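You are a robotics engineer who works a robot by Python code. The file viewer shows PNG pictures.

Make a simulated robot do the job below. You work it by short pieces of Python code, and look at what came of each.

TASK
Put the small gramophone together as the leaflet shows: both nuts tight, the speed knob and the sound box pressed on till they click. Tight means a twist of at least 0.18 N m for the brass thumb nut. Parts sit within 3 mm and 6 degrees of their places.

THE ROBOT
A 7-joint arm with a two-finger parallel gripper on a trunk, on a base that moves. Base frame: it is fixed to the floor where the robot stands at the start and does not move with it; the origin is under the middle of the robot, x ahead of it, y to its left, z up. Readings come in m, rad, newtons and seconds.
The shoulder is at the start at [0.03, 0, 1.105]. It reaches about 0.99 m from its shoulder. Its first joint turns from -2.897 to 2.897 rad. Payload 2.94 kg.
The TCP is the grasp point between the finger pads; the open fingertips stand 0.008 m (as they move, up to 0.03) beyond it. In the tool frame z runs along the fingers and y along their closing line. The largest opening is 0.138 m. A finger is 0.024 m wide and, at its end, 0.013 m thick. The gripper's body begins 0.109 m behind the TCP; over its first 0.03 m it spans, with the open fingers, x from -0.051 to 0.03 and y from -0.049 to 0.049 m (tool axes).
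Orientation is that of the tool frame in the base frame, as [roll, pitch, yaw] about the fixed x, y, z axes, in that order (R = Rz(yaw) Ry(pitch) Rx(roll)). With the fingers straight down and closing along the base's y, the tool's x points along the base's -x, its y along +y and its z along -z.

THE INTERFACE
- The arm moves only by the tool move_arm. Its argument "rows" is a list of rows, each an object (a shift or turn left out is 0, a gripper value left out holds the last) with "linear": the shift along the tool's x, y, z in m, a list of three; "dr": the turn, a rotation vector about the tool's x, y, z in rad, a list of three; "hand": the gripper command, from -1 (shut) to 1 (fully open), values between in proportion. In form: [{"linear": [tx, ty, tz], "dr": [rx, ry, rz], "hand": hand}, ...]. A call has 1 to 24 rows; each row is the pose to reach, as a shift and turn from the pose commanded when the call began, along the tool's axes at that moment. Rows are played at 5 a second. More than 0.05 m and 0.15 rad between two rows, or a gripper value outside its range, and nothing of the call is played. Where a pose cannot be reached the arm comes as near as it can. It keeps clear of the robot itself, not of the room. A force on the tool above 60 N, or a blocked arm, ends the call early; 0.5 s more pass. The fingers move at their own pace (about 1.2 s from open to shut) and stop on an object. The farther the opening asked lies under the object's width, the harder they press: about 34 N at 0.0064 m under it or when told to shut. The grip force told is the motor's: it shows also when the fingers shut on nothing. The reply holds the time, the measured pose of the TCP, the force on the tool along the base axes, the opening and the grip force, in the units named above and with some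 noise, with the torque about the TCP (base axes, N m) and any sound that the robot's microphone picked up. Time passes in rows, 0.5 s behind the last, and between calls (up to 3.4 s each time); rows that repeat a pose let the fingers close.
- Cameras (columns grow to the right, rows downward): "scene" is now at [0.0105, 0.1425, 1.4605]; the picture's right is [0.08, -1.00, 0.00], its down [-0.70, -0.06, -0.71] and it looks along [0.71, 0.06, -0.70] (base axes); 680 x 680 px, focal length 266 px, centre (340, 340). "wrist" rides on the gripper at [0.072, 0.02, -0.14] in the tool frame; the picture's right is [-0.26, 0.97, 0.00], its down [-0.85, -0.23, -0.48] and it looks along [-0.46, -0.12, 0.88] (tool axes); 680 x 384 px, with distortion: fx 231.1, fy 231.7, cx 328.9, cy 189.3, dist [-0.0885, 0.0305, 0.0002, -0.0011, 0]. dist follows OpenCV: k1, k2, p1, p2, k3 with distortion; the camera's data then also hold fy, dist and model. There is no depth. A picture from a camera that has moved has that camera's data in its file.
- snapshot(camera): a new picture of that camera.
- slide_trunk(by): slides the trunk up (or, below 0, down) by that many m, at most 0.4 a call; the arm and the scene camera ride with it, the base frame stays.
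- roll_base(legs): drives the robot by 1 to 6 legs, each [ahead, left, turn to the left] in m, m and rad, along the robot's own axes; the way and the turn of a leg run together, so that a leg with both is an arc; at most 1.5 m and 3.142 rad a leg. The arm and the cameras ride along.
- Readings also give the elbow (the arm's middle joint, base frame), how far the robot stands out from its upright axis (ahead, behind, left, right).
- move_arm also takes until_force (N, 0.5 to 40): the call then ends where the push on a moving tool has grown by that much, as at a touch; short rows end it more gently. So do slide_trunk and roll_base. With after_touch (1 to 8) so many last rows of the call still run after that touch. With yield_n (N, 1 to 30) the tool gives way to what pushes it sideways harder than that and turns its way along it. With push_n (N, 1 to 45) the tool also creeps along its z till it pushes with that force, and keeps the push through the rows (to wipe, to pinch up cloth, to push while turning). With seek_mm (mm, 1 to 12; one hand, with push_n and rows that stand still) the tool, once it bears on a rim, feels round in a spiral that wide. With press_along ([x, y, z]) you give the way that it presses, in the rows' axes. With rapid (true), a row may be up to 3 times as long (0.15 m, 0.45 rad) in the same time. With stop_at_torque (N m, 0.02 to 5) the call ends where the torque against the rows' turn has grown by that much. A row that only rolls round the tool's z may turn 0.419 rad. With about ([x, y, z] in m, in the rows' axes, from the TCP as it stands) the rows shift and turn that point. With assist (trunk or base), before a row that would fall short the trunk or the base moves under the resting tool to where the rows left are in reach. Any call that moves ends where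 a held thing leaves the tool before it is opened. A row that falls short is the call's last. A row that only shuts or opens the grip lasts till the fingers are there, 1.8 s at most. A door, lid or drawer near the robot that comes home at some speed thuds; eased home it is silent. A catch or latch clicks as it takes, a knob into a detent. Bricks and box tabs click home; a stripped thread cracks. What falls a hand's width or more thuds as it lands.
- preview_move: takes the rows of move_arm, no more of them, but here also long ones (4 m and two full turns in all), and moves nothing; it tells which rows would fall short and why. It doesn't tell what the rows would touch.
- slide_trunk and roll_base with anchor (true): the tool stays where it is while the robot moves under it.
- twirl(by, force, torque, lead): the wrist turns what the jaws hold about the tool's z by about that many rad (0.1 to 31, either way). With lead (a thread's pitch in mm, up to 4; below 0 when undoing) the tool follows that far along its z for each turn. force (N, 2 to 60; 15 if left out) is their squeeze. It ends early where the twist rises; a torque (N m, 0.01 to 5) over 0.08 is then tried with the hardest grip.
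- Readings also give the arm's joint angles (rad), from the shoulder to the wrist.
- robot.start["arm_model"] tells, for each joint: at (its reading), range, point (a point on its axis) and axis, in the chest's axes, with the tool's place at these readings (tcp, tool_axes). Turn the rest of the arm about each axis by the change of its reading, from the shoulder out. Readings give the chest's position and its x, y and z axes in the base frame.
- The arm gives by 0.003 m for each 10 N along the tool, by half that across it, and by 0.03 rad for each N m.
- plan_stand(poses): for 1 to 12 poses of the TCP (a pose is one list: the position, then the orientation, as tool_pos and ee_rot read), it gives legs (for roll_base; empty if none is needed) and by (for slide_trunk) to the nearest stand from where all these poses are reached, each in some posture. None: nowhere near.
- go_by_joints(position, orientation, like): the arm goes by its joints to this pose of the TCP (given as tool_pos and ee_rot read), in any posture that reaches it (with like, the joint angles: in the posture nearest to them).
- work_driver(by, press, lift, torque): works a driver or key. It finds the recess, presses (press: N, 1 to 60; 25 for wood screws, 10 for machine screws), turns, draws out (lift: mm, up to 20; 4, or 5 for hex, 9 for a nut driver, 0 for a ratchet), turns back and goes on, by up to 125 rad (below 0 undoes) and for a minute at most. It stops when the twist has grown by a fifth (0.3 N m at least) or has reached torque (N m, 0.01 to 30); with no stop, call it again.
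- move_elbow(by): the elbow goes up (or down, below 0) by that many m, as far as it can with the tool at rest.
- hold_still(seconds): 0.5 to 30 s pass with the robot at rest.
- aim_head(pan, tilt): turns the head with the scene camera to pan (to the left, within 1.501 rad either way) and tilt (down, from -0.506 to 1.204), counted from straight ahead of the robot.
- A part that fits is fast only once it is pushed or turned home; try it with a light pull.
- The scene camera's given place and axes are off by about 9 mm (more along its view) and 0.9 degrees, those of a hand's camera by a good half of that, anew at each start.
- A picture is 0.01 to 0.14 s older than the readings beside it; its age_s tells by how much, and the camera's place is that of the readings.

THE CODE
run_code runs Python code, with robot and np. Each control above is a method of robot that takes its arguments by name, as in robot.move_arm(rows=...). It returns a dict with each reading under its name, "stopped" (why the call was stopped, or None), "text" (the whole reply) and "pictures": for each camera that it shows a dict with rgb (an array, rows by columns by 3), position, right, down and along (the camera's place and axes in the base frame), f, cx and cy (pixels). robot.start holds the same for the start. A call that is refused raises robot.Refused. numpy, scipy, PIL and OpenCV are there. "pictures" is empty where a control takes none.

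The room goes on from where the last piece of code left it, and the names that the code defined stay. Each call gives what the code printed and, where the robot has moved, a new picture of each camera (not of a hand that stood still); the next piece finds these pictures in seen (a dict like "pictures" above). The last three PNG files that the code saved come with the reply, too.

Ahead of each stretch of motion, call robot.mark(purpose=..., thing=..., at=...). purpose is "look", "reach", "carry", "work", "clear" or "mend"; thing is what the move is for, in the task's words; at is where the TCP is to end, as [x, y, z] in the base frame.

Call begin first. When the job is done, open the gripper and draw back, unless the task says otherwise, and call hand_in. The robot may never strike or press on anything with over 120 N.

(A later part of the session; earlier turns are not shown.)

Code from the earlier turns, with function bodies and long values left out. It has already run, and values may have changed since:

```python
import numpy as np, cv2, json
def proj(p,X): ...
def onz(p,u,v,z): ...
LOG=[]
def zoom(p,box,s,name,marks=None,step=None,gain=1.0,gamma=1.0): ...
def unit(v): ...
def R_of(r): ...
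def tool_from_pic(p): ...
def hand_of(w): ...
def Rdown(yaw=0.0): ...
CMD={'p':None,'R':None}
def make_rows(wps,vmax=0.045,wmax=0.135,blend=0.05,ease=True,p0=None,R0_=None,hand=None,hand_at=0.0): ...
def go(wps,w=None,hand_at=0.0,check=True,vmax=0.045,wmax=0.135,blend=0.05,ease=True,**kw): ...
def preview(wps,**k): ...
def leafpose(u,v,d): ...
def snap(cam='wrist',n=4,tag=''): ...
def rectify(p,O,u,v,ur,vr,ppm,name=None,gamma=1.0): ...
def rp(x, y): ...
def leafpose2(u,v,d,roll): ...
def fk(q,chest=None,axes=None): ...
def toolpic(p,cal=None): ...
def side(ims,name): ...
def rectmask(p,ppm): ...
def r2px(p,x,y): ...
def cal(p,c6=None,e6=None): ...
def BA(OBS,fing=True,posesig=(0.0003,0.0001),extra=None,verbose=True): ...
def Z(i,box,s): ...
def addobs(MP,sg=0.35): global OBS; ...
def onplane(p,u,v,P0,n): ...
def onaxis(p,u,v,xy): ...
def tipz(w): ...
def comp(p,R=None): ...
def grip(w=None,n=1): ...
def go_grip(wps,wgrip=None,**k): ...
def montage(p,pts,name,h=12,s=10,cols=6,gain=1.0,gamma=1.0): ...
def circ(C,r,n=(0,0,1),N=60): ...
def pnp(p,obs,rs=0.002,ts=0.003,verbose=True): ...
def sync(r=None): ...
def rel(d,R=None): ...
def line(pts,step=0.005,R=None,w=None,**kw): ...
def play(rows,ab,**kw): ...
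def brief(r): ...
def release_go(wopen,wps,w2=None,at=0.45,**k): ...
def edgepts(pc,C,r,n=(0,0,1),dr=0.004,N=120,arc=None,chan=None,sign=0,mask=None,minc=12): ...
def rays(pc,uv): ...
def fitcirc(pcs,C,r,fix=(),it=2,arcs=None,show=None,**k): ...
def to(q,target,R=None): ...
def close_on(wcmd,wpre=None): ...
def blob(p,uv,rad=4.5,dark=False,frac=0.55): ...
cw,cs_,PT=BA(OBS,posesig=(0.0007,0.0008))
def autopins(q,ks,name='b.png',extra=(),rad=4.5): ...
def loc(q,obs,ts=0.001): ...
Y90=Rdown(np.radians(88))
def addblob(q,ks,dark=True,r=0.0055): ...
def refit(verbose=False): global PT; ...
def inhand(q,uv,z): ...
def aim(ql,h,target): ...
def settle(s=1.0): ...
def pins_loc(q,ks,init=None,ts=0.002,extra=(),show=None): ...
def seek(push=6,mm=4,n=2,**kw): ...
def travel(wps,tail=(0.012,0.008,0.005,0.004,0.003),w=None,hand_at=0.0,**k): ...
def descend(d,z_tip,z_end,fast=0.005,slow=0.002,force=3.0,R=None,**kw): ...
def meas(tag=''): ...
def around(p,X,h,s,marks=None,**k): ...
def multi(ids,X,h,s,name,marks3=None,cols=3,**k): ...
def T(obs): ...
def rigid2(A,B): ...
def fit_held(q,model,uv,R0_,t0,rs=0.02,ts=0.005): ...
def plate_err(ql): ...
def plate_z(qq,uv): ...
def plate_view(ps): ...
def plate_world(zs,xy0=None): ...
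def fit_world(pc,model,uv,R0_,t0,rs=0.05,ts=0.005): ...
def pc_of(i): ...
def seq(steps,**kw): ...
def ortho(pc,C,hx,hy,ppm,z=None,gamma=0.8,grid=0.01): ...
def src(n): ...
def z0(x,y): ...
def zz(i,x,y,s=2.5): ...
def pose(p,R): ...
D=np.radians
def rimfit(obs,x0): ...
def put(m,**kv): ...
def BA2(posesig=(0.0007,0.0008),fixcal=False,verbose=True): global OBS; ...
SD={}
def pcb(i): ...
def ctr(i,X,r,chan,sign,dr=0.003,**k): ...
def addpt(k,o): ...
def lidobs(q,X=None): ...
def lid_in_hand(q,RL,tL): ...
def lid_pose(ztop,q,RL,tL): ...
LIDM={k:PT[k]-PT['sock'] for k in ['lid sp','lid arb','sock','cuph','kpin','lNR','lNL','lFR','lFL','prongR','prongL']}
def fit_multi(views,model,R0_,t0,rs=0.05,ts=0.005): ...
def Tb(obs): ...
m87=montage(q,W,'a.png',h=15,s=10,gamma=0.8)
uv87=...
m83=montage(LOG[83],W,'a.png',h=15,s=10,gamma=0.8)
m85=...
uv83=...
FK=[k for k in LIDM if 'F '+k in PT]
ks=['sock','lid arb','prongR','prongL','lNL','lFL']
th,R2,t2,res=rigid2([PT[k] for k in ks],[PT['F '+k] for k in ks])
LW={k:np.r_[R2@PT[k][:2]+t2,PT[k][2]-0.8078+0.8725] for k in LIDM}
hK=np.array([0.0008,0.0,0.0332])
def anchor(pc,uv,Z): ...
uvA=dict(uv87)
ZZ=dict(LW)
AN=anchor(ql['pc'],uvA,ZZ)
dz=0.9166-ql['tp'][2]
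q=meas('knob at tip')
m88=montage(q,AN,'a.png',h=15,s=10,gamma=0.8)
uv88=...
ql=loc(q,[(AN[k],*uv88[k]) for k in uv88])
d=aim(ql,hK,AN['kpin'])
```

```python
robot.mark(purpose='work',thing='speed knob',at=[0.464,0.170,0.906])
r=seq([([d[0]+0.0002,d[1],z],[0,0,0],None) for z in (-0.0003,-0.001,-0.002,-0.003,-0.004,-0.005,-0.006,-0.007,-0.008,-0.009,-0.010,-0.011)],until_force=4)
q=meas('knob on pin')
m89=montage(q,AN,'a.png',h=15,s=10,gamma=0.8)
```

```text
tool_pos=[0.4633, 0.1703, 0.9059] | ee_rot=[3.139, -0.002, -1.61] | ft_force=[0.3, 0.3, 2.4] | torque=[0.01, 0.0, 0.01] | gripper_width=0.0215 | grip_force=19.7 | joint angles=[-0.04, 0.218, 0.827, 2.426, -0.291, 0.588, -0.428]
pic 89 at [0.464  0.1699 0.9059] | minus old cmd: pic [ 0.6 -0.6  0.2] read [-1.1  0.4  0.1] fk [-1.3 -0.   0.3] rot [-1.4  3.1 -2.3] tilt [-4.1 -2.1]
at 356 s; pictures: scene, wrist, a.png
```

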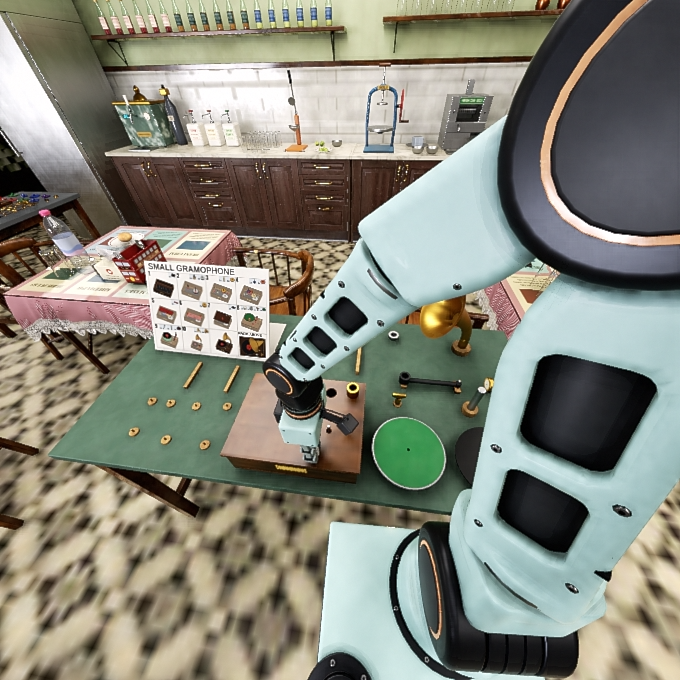

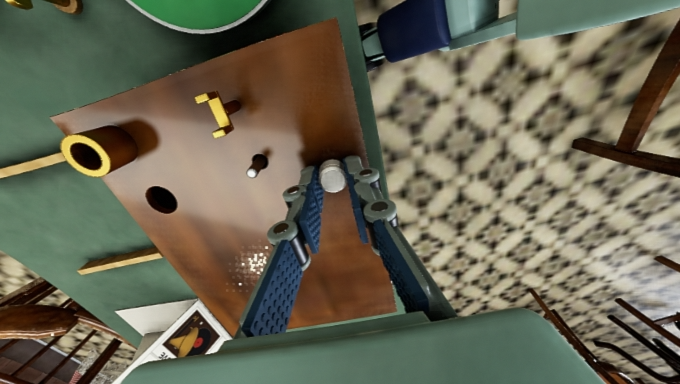

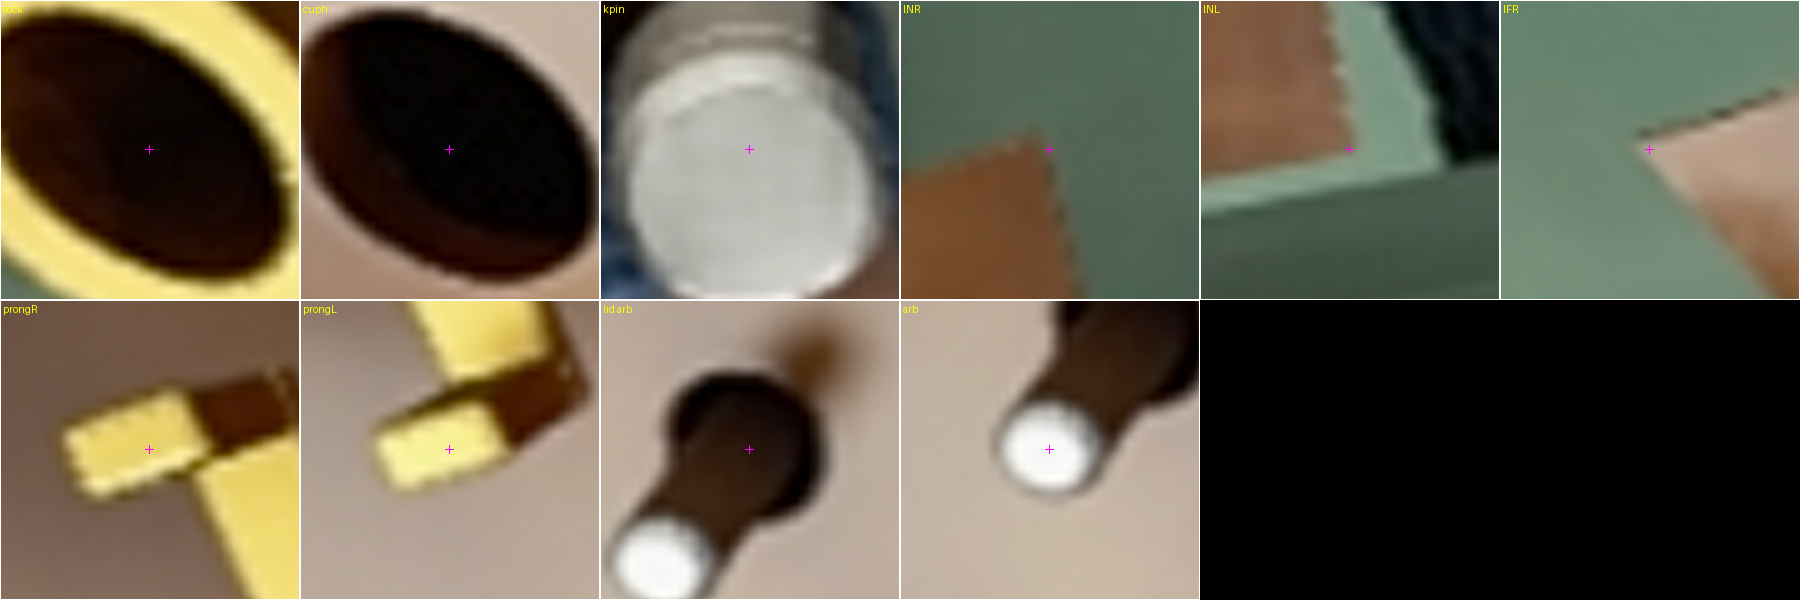

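```python
r=seq([([0,0,-z],[0,0,0],None) for z in (0.001,0.002,0.003,0.004,0.005,0.0055)],until_force=14)
print(r['text'])
q=meas('knob pressed')
side([zoom(p_,(300,130,370,200),12,None,step=10) for p_ in (LOG[89],q)],'a.png')
```

```text
tool_pos=[0.4634, 0.1702, 0.9042] | ee_rot=[3.141, -0.003, -1.61] | ft_force=[-1.0, -1.1, 13.2] | torque=[-0.04, -0.01, 0.0] | gripper_width=0.0215 | grip_force=19.6 | joint angles=[-0.049, 0.225, 0.82, 2.426, -0.304, 0.585, -0.414]
   >> heard: snap
t: 357.3
tool_pos: [0.4634, 0.1702, 0.9042]
ee_rot: [3.141, -0.003, -1.61]
ft_force: [-1.0, -1.1, 13.2]
torque: [-0.04, -0.01, 0.0]
gripper_width: 0.0215
grip_force: 19.6
joint angles: [-0.049, 0.225, 0.82, 2.426, -0.304, 0.585, -0.414]
elbow: [0.3569, -0.0244, 1.4504]
joints allow a turn about the tool's z of: [3.665, -3.316]
trunk travel left (down, up): [-0.325, 0.128]
robot x, y, heading: [0.2291, -0.0529, 0.007]
stands out: [0.287, 0.283, 0.283, 0.283]
chest position: [0.2257, -0.053, 1.104]
chest axes: [[1.0, 0.0052, 0.0006], [-0.0052, 1.0, 0.0006], [-0.0006, -0.0006, 1.0]]
head pan, tilt: [0.082, 0.777]
heard: snap
pic 90 at [0.4638 0.1696 0.9026] | minus old cmd: pic [ 0.6 -0.6  2.9] read [-0.6  0.3  3.8] fk [-1.2 -0.8  3.6] rot [-0.2 -0.5 -0.1] tilt [-1.3 -1.3]
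at 357 s; pictures: scene, wrist, a.png
```

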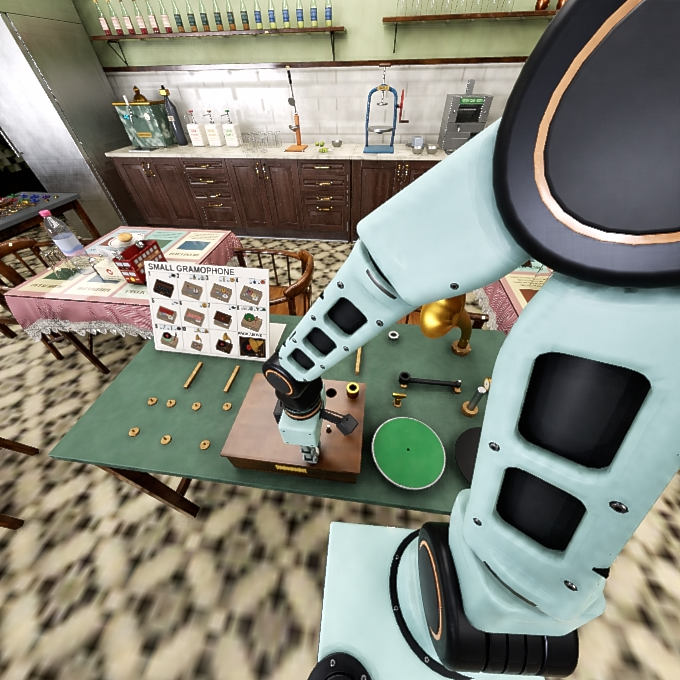

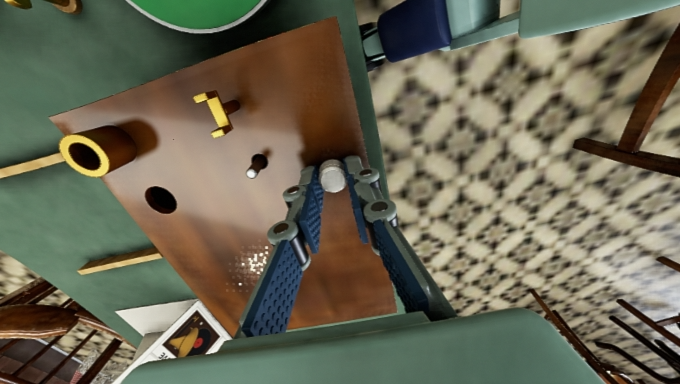

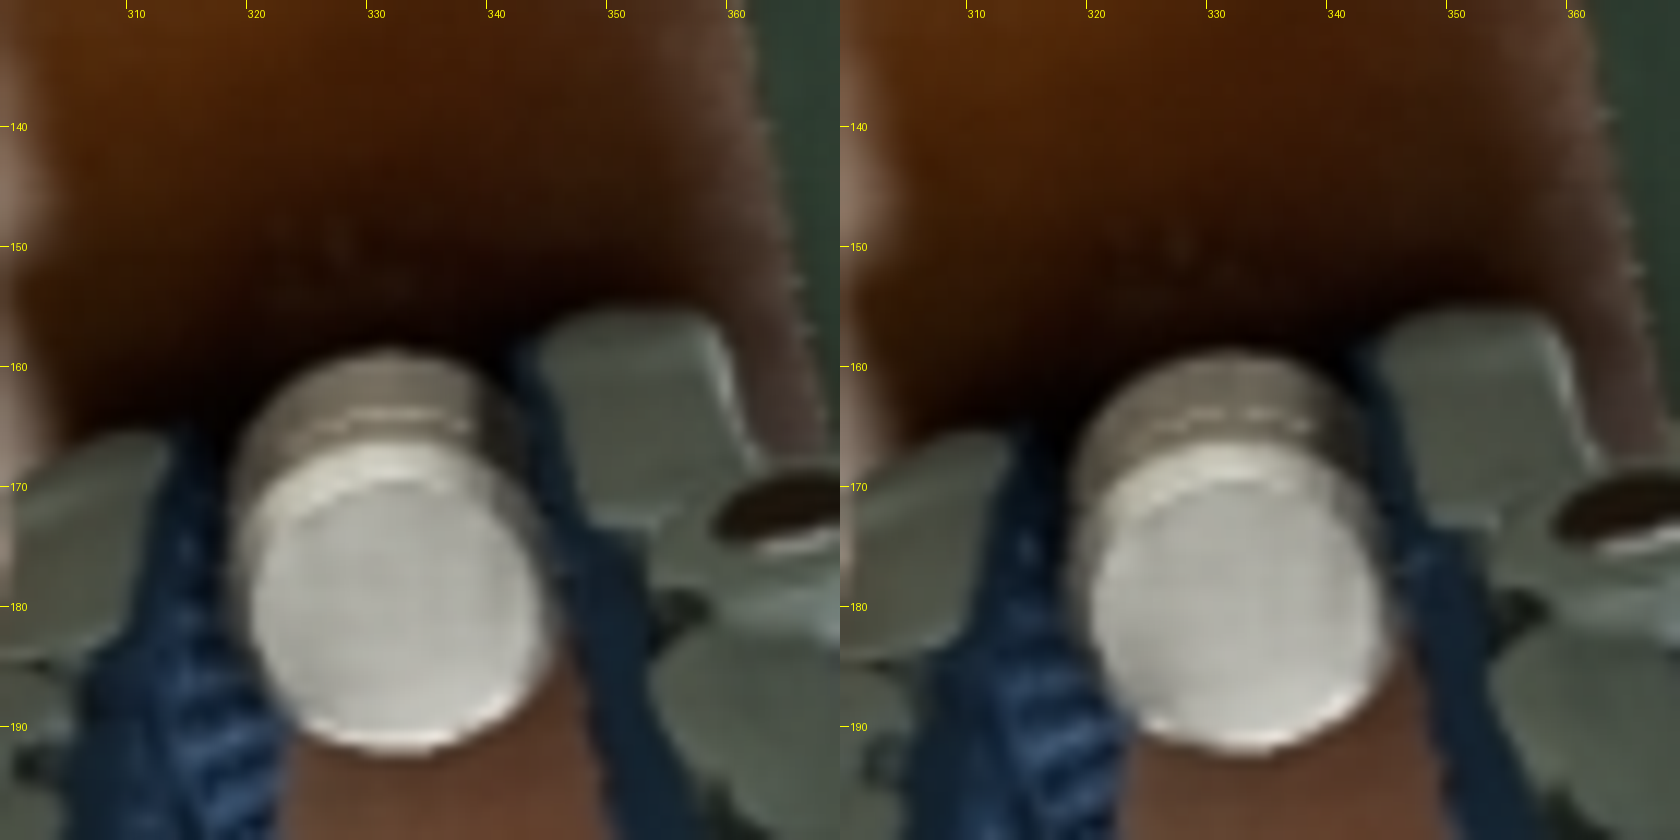

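```python
r=seq([([0,0,z],[0,0,0],None) for z in (0.002,0.004,0.005,0.0058,0.0058,0.0058,0.0058)])
q=meas('knob pulled')
```

```text
tool_pos=[0.4635, 0.1699, 0.9045] | ee_rot=[3.139, -0.003, -1.611] | ft_force=[0.2, 0.8, -2.5] | torque=[0.05, 0.0, -0.03] | gripper_width=0.0215 | grip_force=19.4 | joint angles=[-0.04, 0.22, 0.824, 2.428, -0.293, 0.585, -0.426]
   >> mean force: [0.53, 1.49, -3.03]
pic 91 at [0.464  0.1694 0.9059] | minus old cmd: pic [ 1.  -0.7 -4.8] read [-0.3  0.3 -3.9] fk [ 0.6 -0.4 -3. ] rot [ 1.1  1.5 -0.3] tilt [-3.2 -0.1]
at 359 s; pictures: scene, wrist
```

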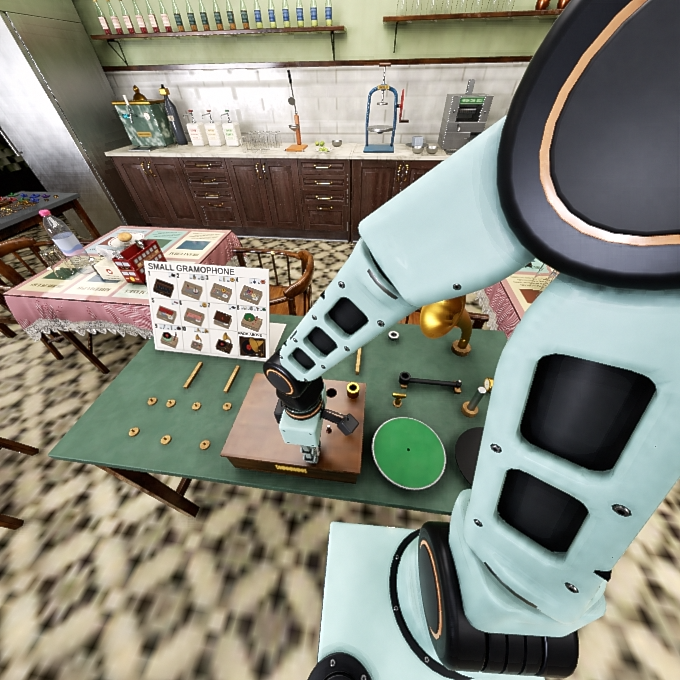

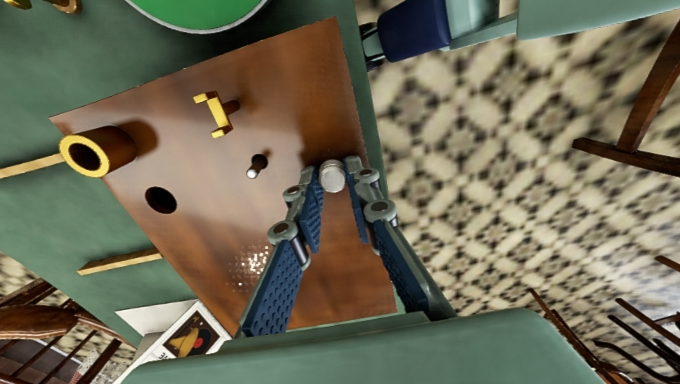

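```python
CU=np.array([0.9319,-0.0389,0.8001])
ims=[]
for i in (62,61,69,73,82):
    pc=pcb(i);c=proj(pc,CU-[0,0,0.01])[0]
    ims.append(zoom(pc,(c[0]-27,c[1]-22,c[0]+27,c[1]+22),7,None,marks=[proj(pc,circ([CU[0],CU[1],z_],r_)) for z_,r_ in((0.786,0.0183),(0.7785,0.0135))],gamma=0.7))
side(ims,'a.png')
robot.mark(purpose='clear',thing='speed knob',at=[0.464,0.17,0.96])
r=seq([([0,0,-0.001],[0,0,0],0.023),([0,0,-0.001],[0,0,0],0.033),([0,0,-0.001],[0,0,0],0.033)])
sync()
robot.mark(purpose='reach',thing='silver cup',at=[CU[0],CU[1],0.8165])
p=CMD['p'].copy()
r=travel([(p+[0,0,0.03],Y90,0.01),(p+[0.015,-0.003,0.075],Rdown(D(80)),0.03),(np.array([0.72,0.07,0.97]),Rdown(D(30)),0.08),(np.array([0.915,-0.025,0.915]),Rdown(D(5)),0.03),(np.array([CU[0],CU[1],0.852]),Rdown(D(5)))],tail=(0.010,0.006,0.004),w=0.05,hand_at=0.3)
q=meas('over cup'); zoom(q,(0,0,680,384),2.5,'b.png',step=50,gamma=0.85)
c2=fitcirc([cal(q)],CU,0.0183,fix=('z',),chan=[1,1,1],sign=-1,dr=0.003,show='c.png')
```

```text
tool_pos=[0.4636, 0.17, 0.9046] | ee_rot=[3.139, -0.003, -1.611] | ft_force=[0.1, 0.2, 0.3] | torque=[-0.02, -0.02, -0.03] | gripper_width=0.0329 | grip_force=0.1 | joint angles=[-0.042, 0.22, 0.824, 2.428, -0.293, 0.585, -0.426]
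   >> mean force: [0.0, 0.49, 0.25]
tool_pos=[0.9328, -0.038, 0.8548] | ee_rot=[3.141, 0.006, -3.05] | ft_force=[0.1, 0.0, -0.1] | torque=[0.02, 0.01, 0.04] | gripper_width=0.05 | grip_force=0.0 | joint angles=[0.108, 1.134, 0.307, 0.853, -0.298, 1.182, 0.051]
pic 92 at [ 0.9326 -0.0383  0.8542] | minus old cmd: pic [0.8 0.4 3. ] read [0.9 0.9 2.8] fk [1.7 1.5 4.6] rot [ 2.4 -5.2  6.6] tilt [5.2 2.4]
circle [ 0.9315 -0.039   0.8001  0.0182] n [120] mad mm 0.08
at 364 s; pictures: scene, wrist, a.png, b.png, c.png
```

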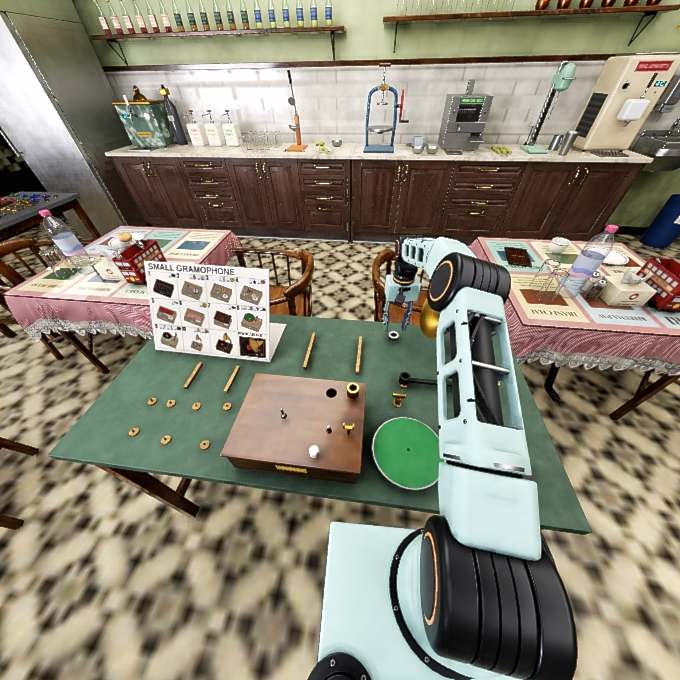

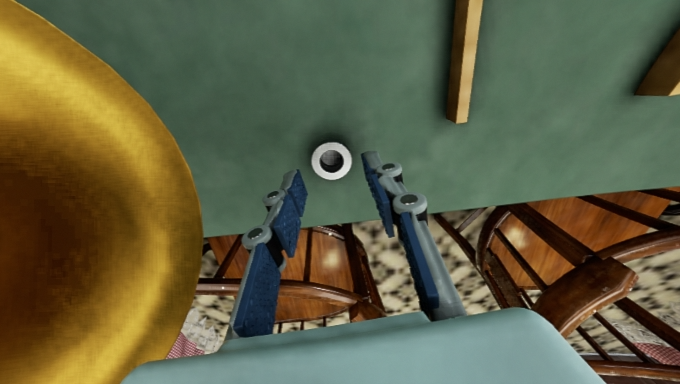

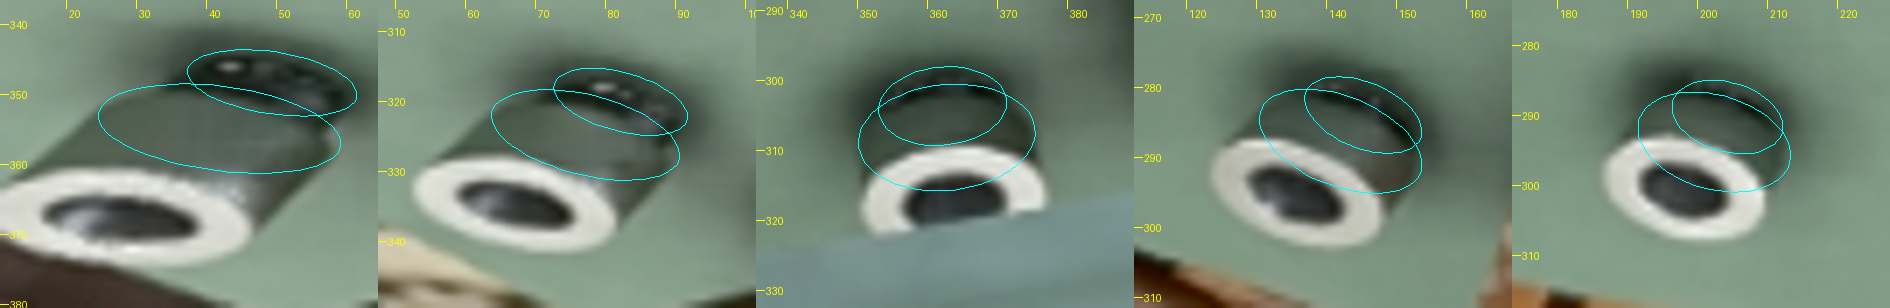

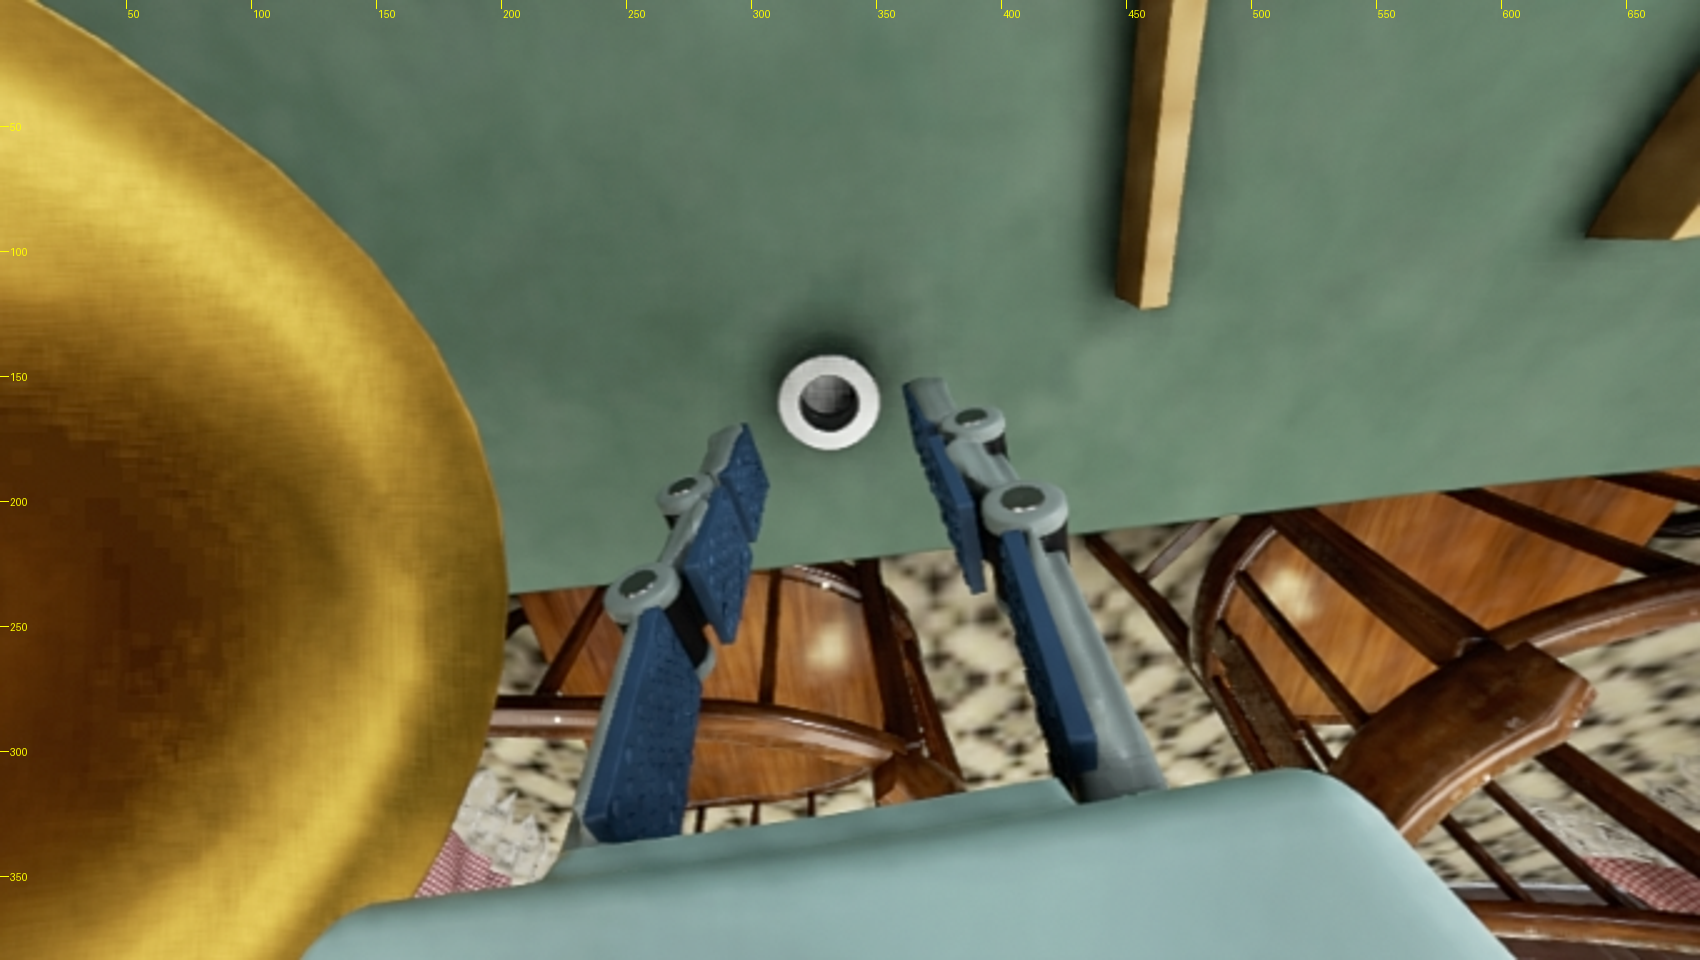

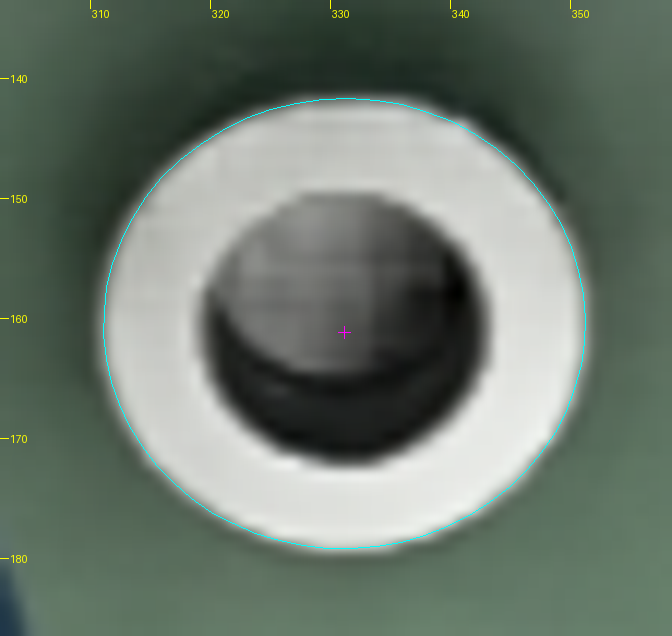

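```python
d=np.array([c2[0],c2[1],0.8168])-q['tp']
r=line([[d[0],d[1],-0.012],d],step=0.008,until_force=4,R=Rdown(D(5)))
r=close_on(0.032,0.042)
q=meas('cup gripped'); zoom(q,(0,0,680,384),2.5,'b.png',step=50,gamma=0.85)
c3=fitcirc([cal(q)],[q['tp'][0],q['tp'][1],0.8001],0.0182,fix=('z',),chan=[1,1,1],sign=-1,dr=0.003,show='c.png')
hC=q['tR'].T@(c3[:3]-q['tp']); print(hC)
```

```text
tool_pos=[0.9305, -0.039, 0.8176] | ee_rot=[3.141, 0.005, -3.057] | ft_force=[0.2, 0.6, 0.1] | torque=[0.03, 0.0, 0.0] | gripper_width=0.05 | grip_force=0.1 | joint angles=[0.106, 1.182, 0.295, 0.869, -0.3, 1.119, 0.061]
tool_pos=[0.9305, -0.0391, 0.8177] | ee_rot=[3.141, 0.005, -3.057] | ft_force=[-0.8, 0.3, 0.1] | torque=[-0.02, -0.02, 0.0] | gripper_width=0.0368 | grip_force=19.2 | joint angles=[0.106, 1.182, 0.295, 0.869, -0.3, 1.119, 0.063]
   >> mean force: [0.03, -0.25, 0.02]
pic 93 at [ 0.9311 -0.0386  0.8176] | minus old cmd: pic [-1.   0.6  0.9] read [-1.  -0.1  0.9] fk [-0.1  1.3  1.7] rot [ 3.  -3.9 -1.9] tilt [3.9 3. ]
circle [ 0.9319 -0.0383  0.8001  0.0182] n [120] mad mm 0.07
[-0.0007  0.0001  0.0175]
at 367 s; pictures: scene, wrist, b.png, c.png
```

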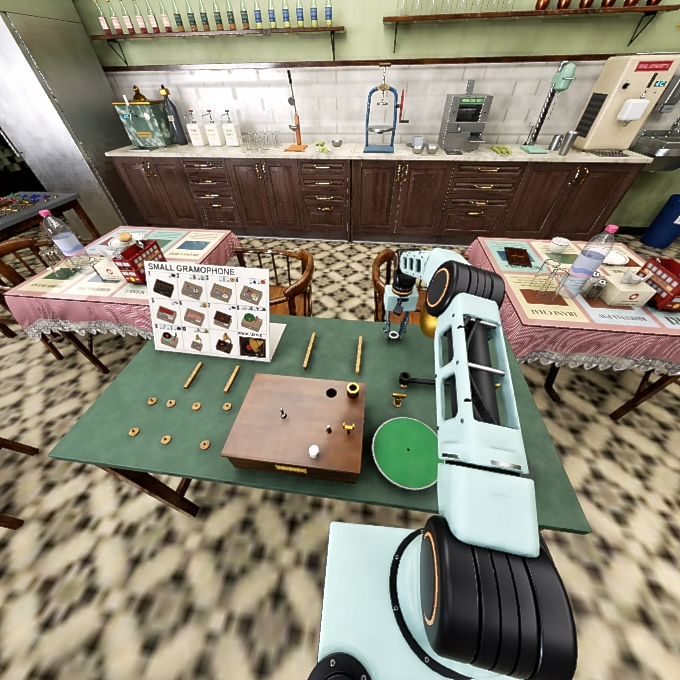

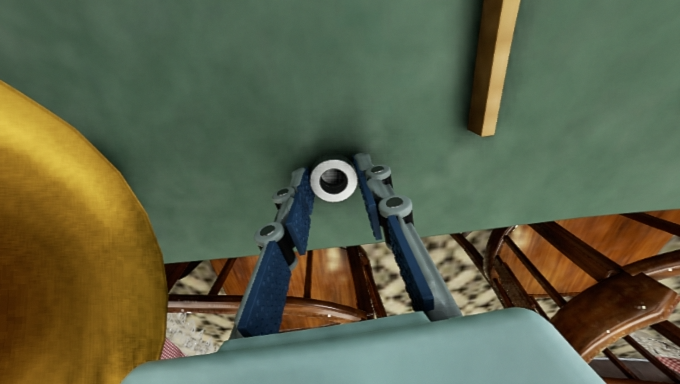

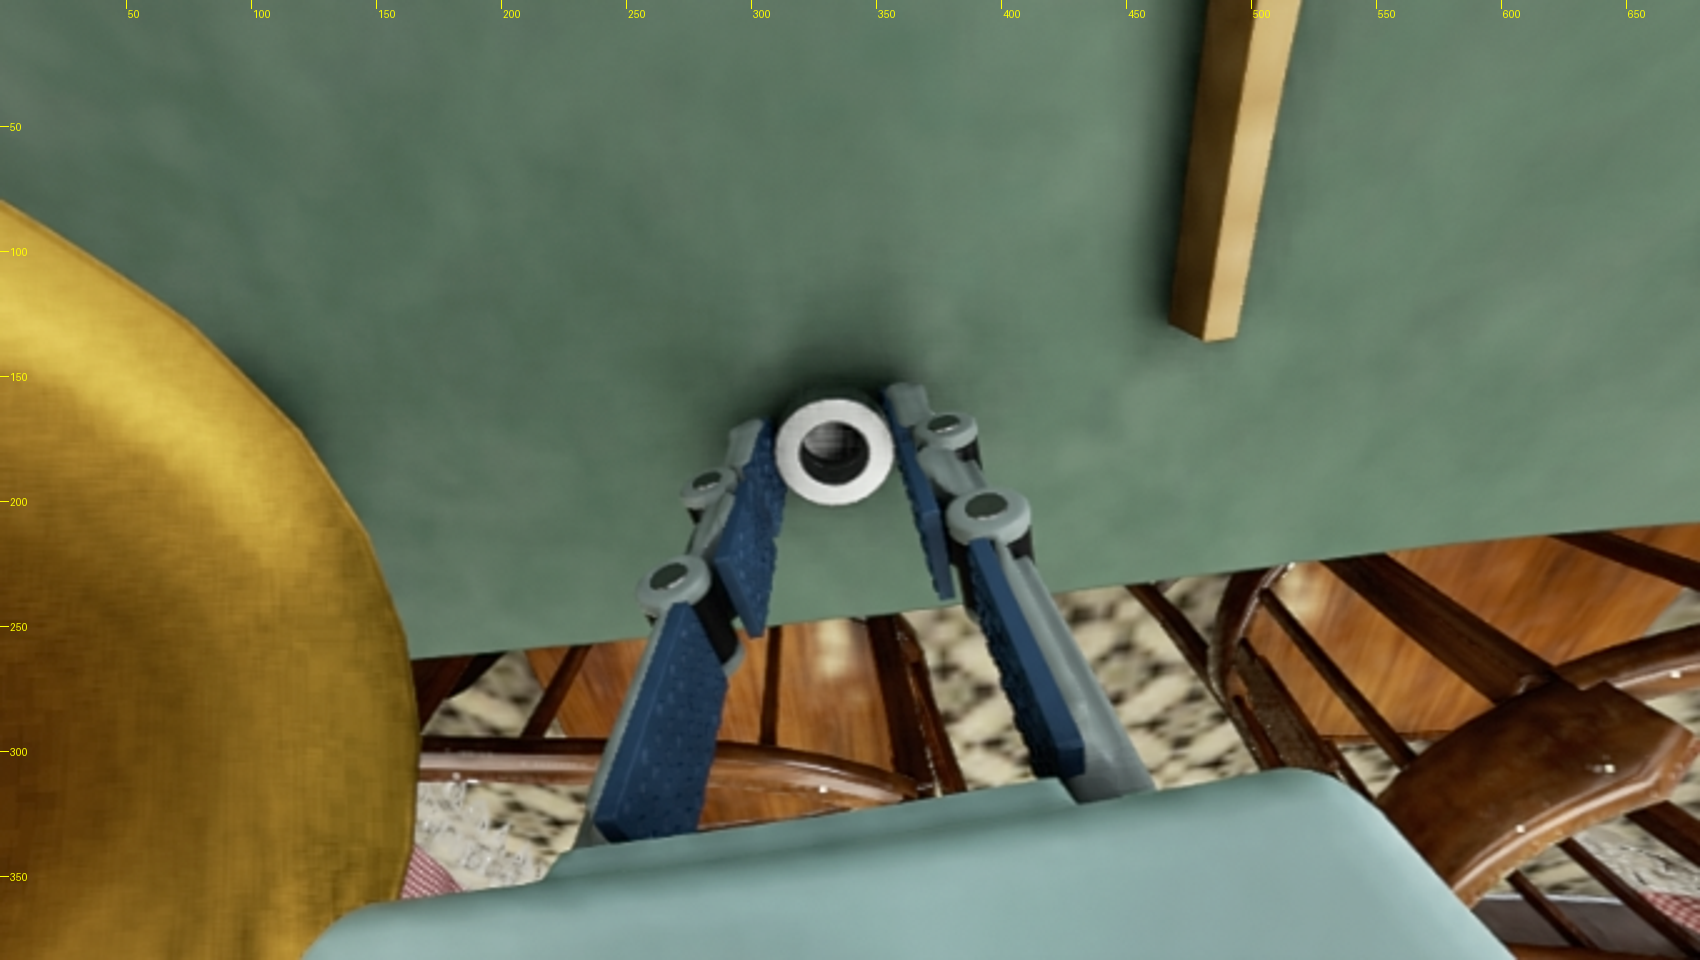

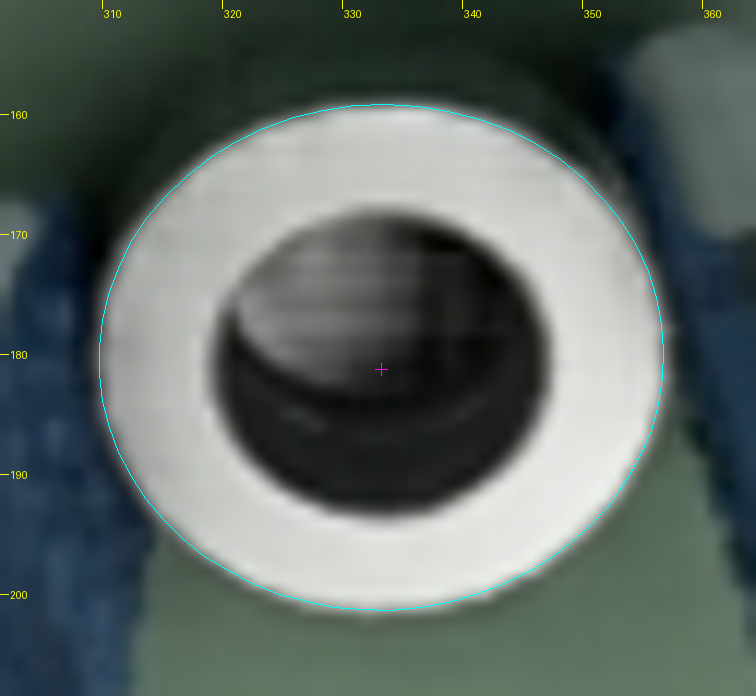

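```python
hCb=np.array([hC[0],hC[1],0.0391]); CH=(AN['cuph']+LW['cuph'])/2; print(AN['cuph'],LW['cuph'])
robot.mark(purpose='carry',thing='silver cup',at=[CH[0],CH[1],0.904])
p=CMD['p'].copy(); hov=CH*[1,1,0]-(Y90@hCb)*[1,1,0]+[0,0,0.922]
r=travel([(p+[0,0.002,0.03],Rdown(D(5)),0.02),(np.array([0.86,0.045,0.925]),Rdown(D(15)),0.06),(np.array([0.70,0.135,0.962]),Rdown(D(65)),0.05),(hov+[0.004,0,0.035],Y90,0.02),(hov,Y90)],tail=(0.007,0.005,0.003))
q=meas('cup hover'); zoom(q,(0,0,680,384),2.5,'b.png',step=50,gamma=0.85)
AN['spt']=PT['spt'];AN['lid sp']=LW['lid sp']; AN['knob']=np.array([0.464,0.1694,0.8725+0.0185])
m94=montage(q,AN,'a.png',h=15,s=10,gamma=0.8); print(q['id'])
```

```text
[0.6221 0.1488 0.8725] [0.622  0.1489 0.8725]
tool_pos=[0.6226, 0.1497, 0.9199] | ee_rot=[-3.141, -0.001, -1.604] | ft_force=[0.4, 0.5, 0.2] | torque=[-0.01, -0.02, -0.02] | gripper_width=0.0368 | grip_force=19.2 | joint angles=[0.134, 0.461, 0.756, 2.054, -0.447, 0.792, -0.641]
pic 94 at [0.6229 0.1487 0.921 ] | minus old cmd: pic [ 2.1  0.2 -1.8] read [ 0.5  1.6 -2.1] fk [ 0.7  0.9 -0.9] rot [-1.2 -0.7  0.9] tilt [ 0.7 -1.2]
94
at 371 s; pictures: scene, wrist, b.png, a.png
```

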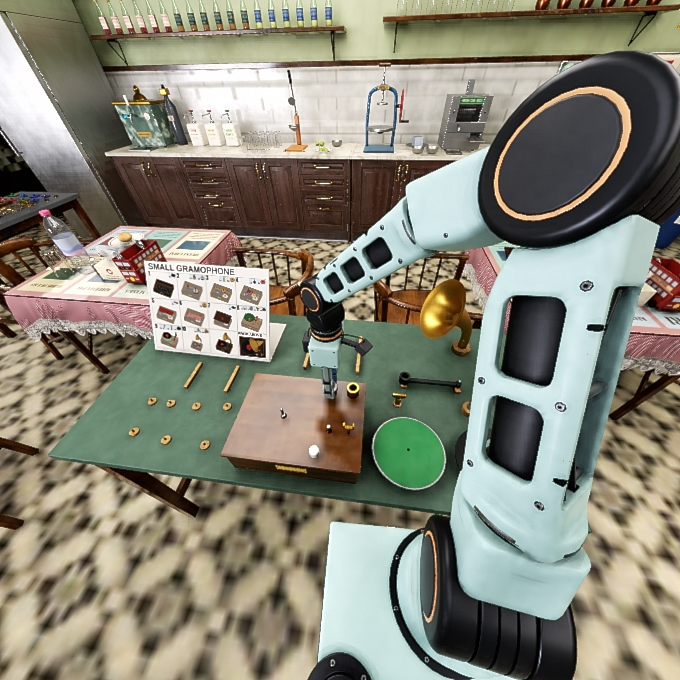

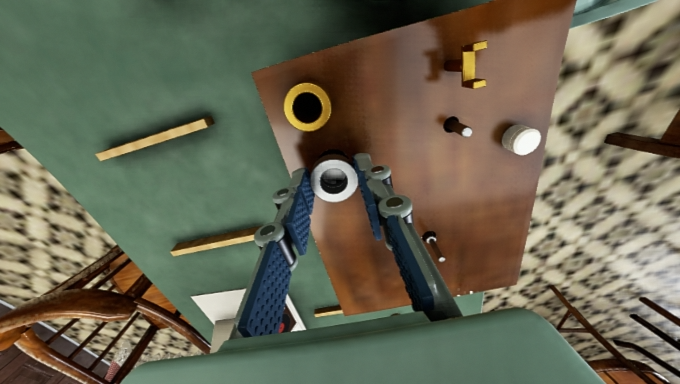

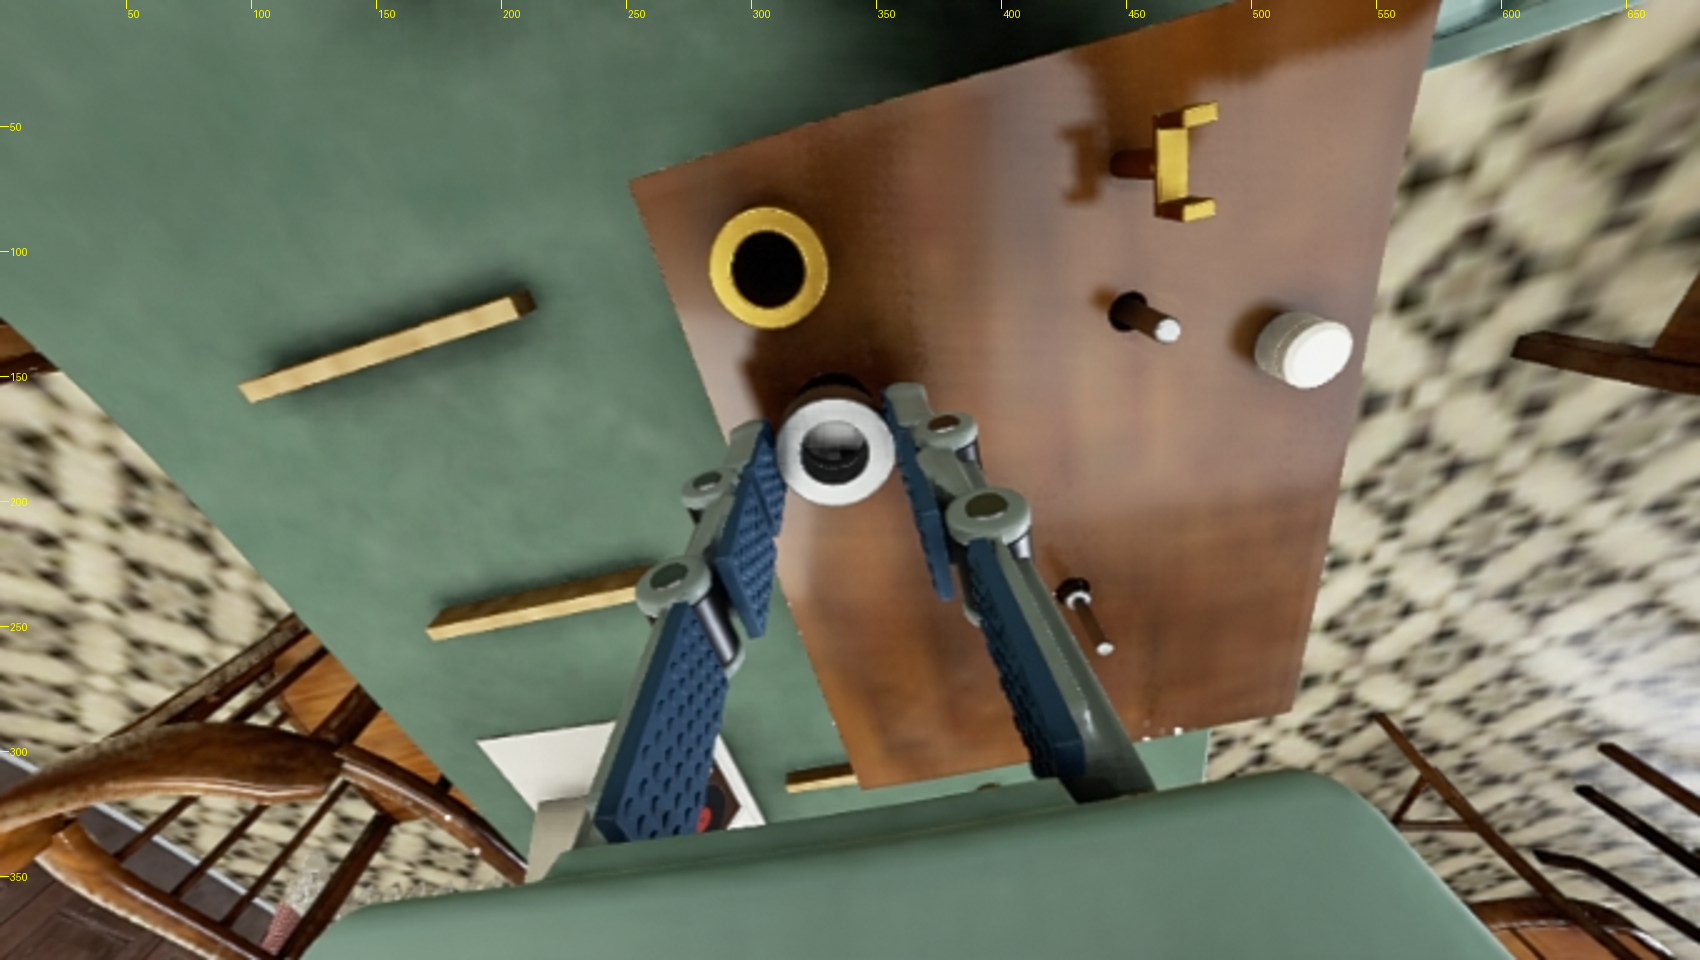

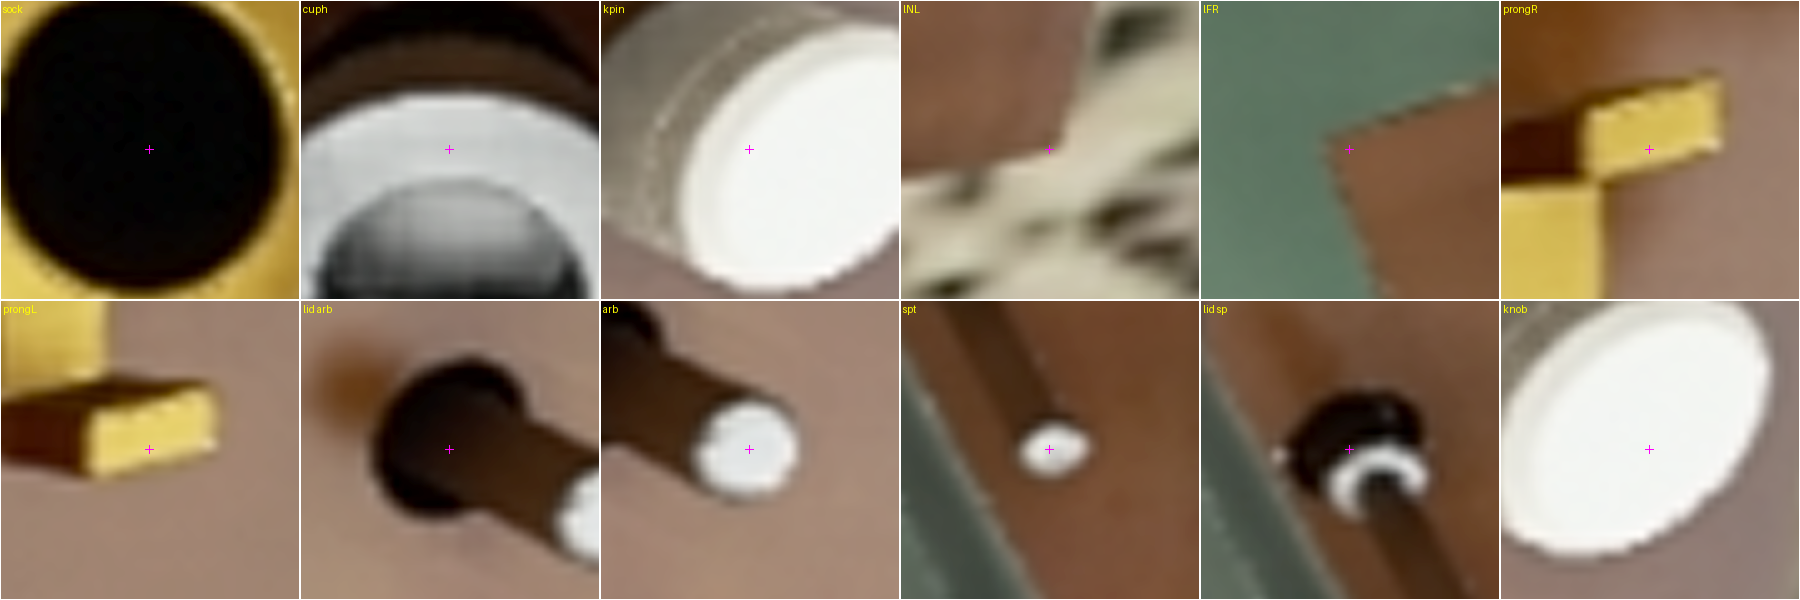

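```python
uv94={k:m94(k,*xy)[1:] for k,xy in {'lNL':(1060,147),'lFR':(1320,140),'prongR':(1654,130),'prongL':(153,432),'lid arb':(449,438),'lid sp':(1356,444)}.items()}
uv94['sock']=ctr(94,AN['sock'],0.0102,[1,1,0],1,dr=0.004)[0][1:]
qa=loc(q,[(PT['arb'],*m94('arb',748,448)[1:]),(PT['spt'],*m94('spt',1053,449)[1:])])
for k in uv94: print(k,np.round((onz(qa['pc'],*uv94[k],LW[k][2])-LW[k])*1e3,1))
ql=loc(q,[(LW[k],*uv94[k]) for k in uv94 if k not in('lFR','lNL')],ts=0.002)
c4=fitcirc([ql['pc']],ql['tp']+ql['tR']@hC,0.0182,fix=('z',),chan=[1,1,1],sign=-1,dr=0.003); print(ql['tR'].T@(c4[:3]-ql['tp']))
d=aim(ql,hCb,CH)
zoom(q,(300,135,370,205),14,'a.png',marks=[proj(ql['pc'],circ(CH,0.0143))],gamma=0.5,step=10)
```

```text
pnp tool [0.623  0.1487 0.921 ] tilt [ 0.7 -1.3] vs reported [ 0.19  0.03 -0.01] rms px 0.09
lNL [-1.  -0.5  0. ]
lFR [ 3.1 -0.5  0. ]
prongR [ 0.1 -0.8  0. ]
prongL [ 0.2 -1.3  0. ]
lid arb [ 0.2 -1.2  0. ]
lid sp [-0.5 -0.5  0. ]
sock [ 0.7 -0.4  0. ]
pnp tool [0.6227 0.1497 0.9206] tilt [ 0.6 -1.1] vs reported [-0.14  0.96 -0.36] rms px 0.42
circle [0.6223 0.1505 0.9031 0.0182] n [120] mad mm 0.11
[-0.0008  0.0004  0.0175]
part at [0.6226 0.1504 0.8815] shift mm [-0.59 -1.49]
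at 371 s; pictures: a.png
```

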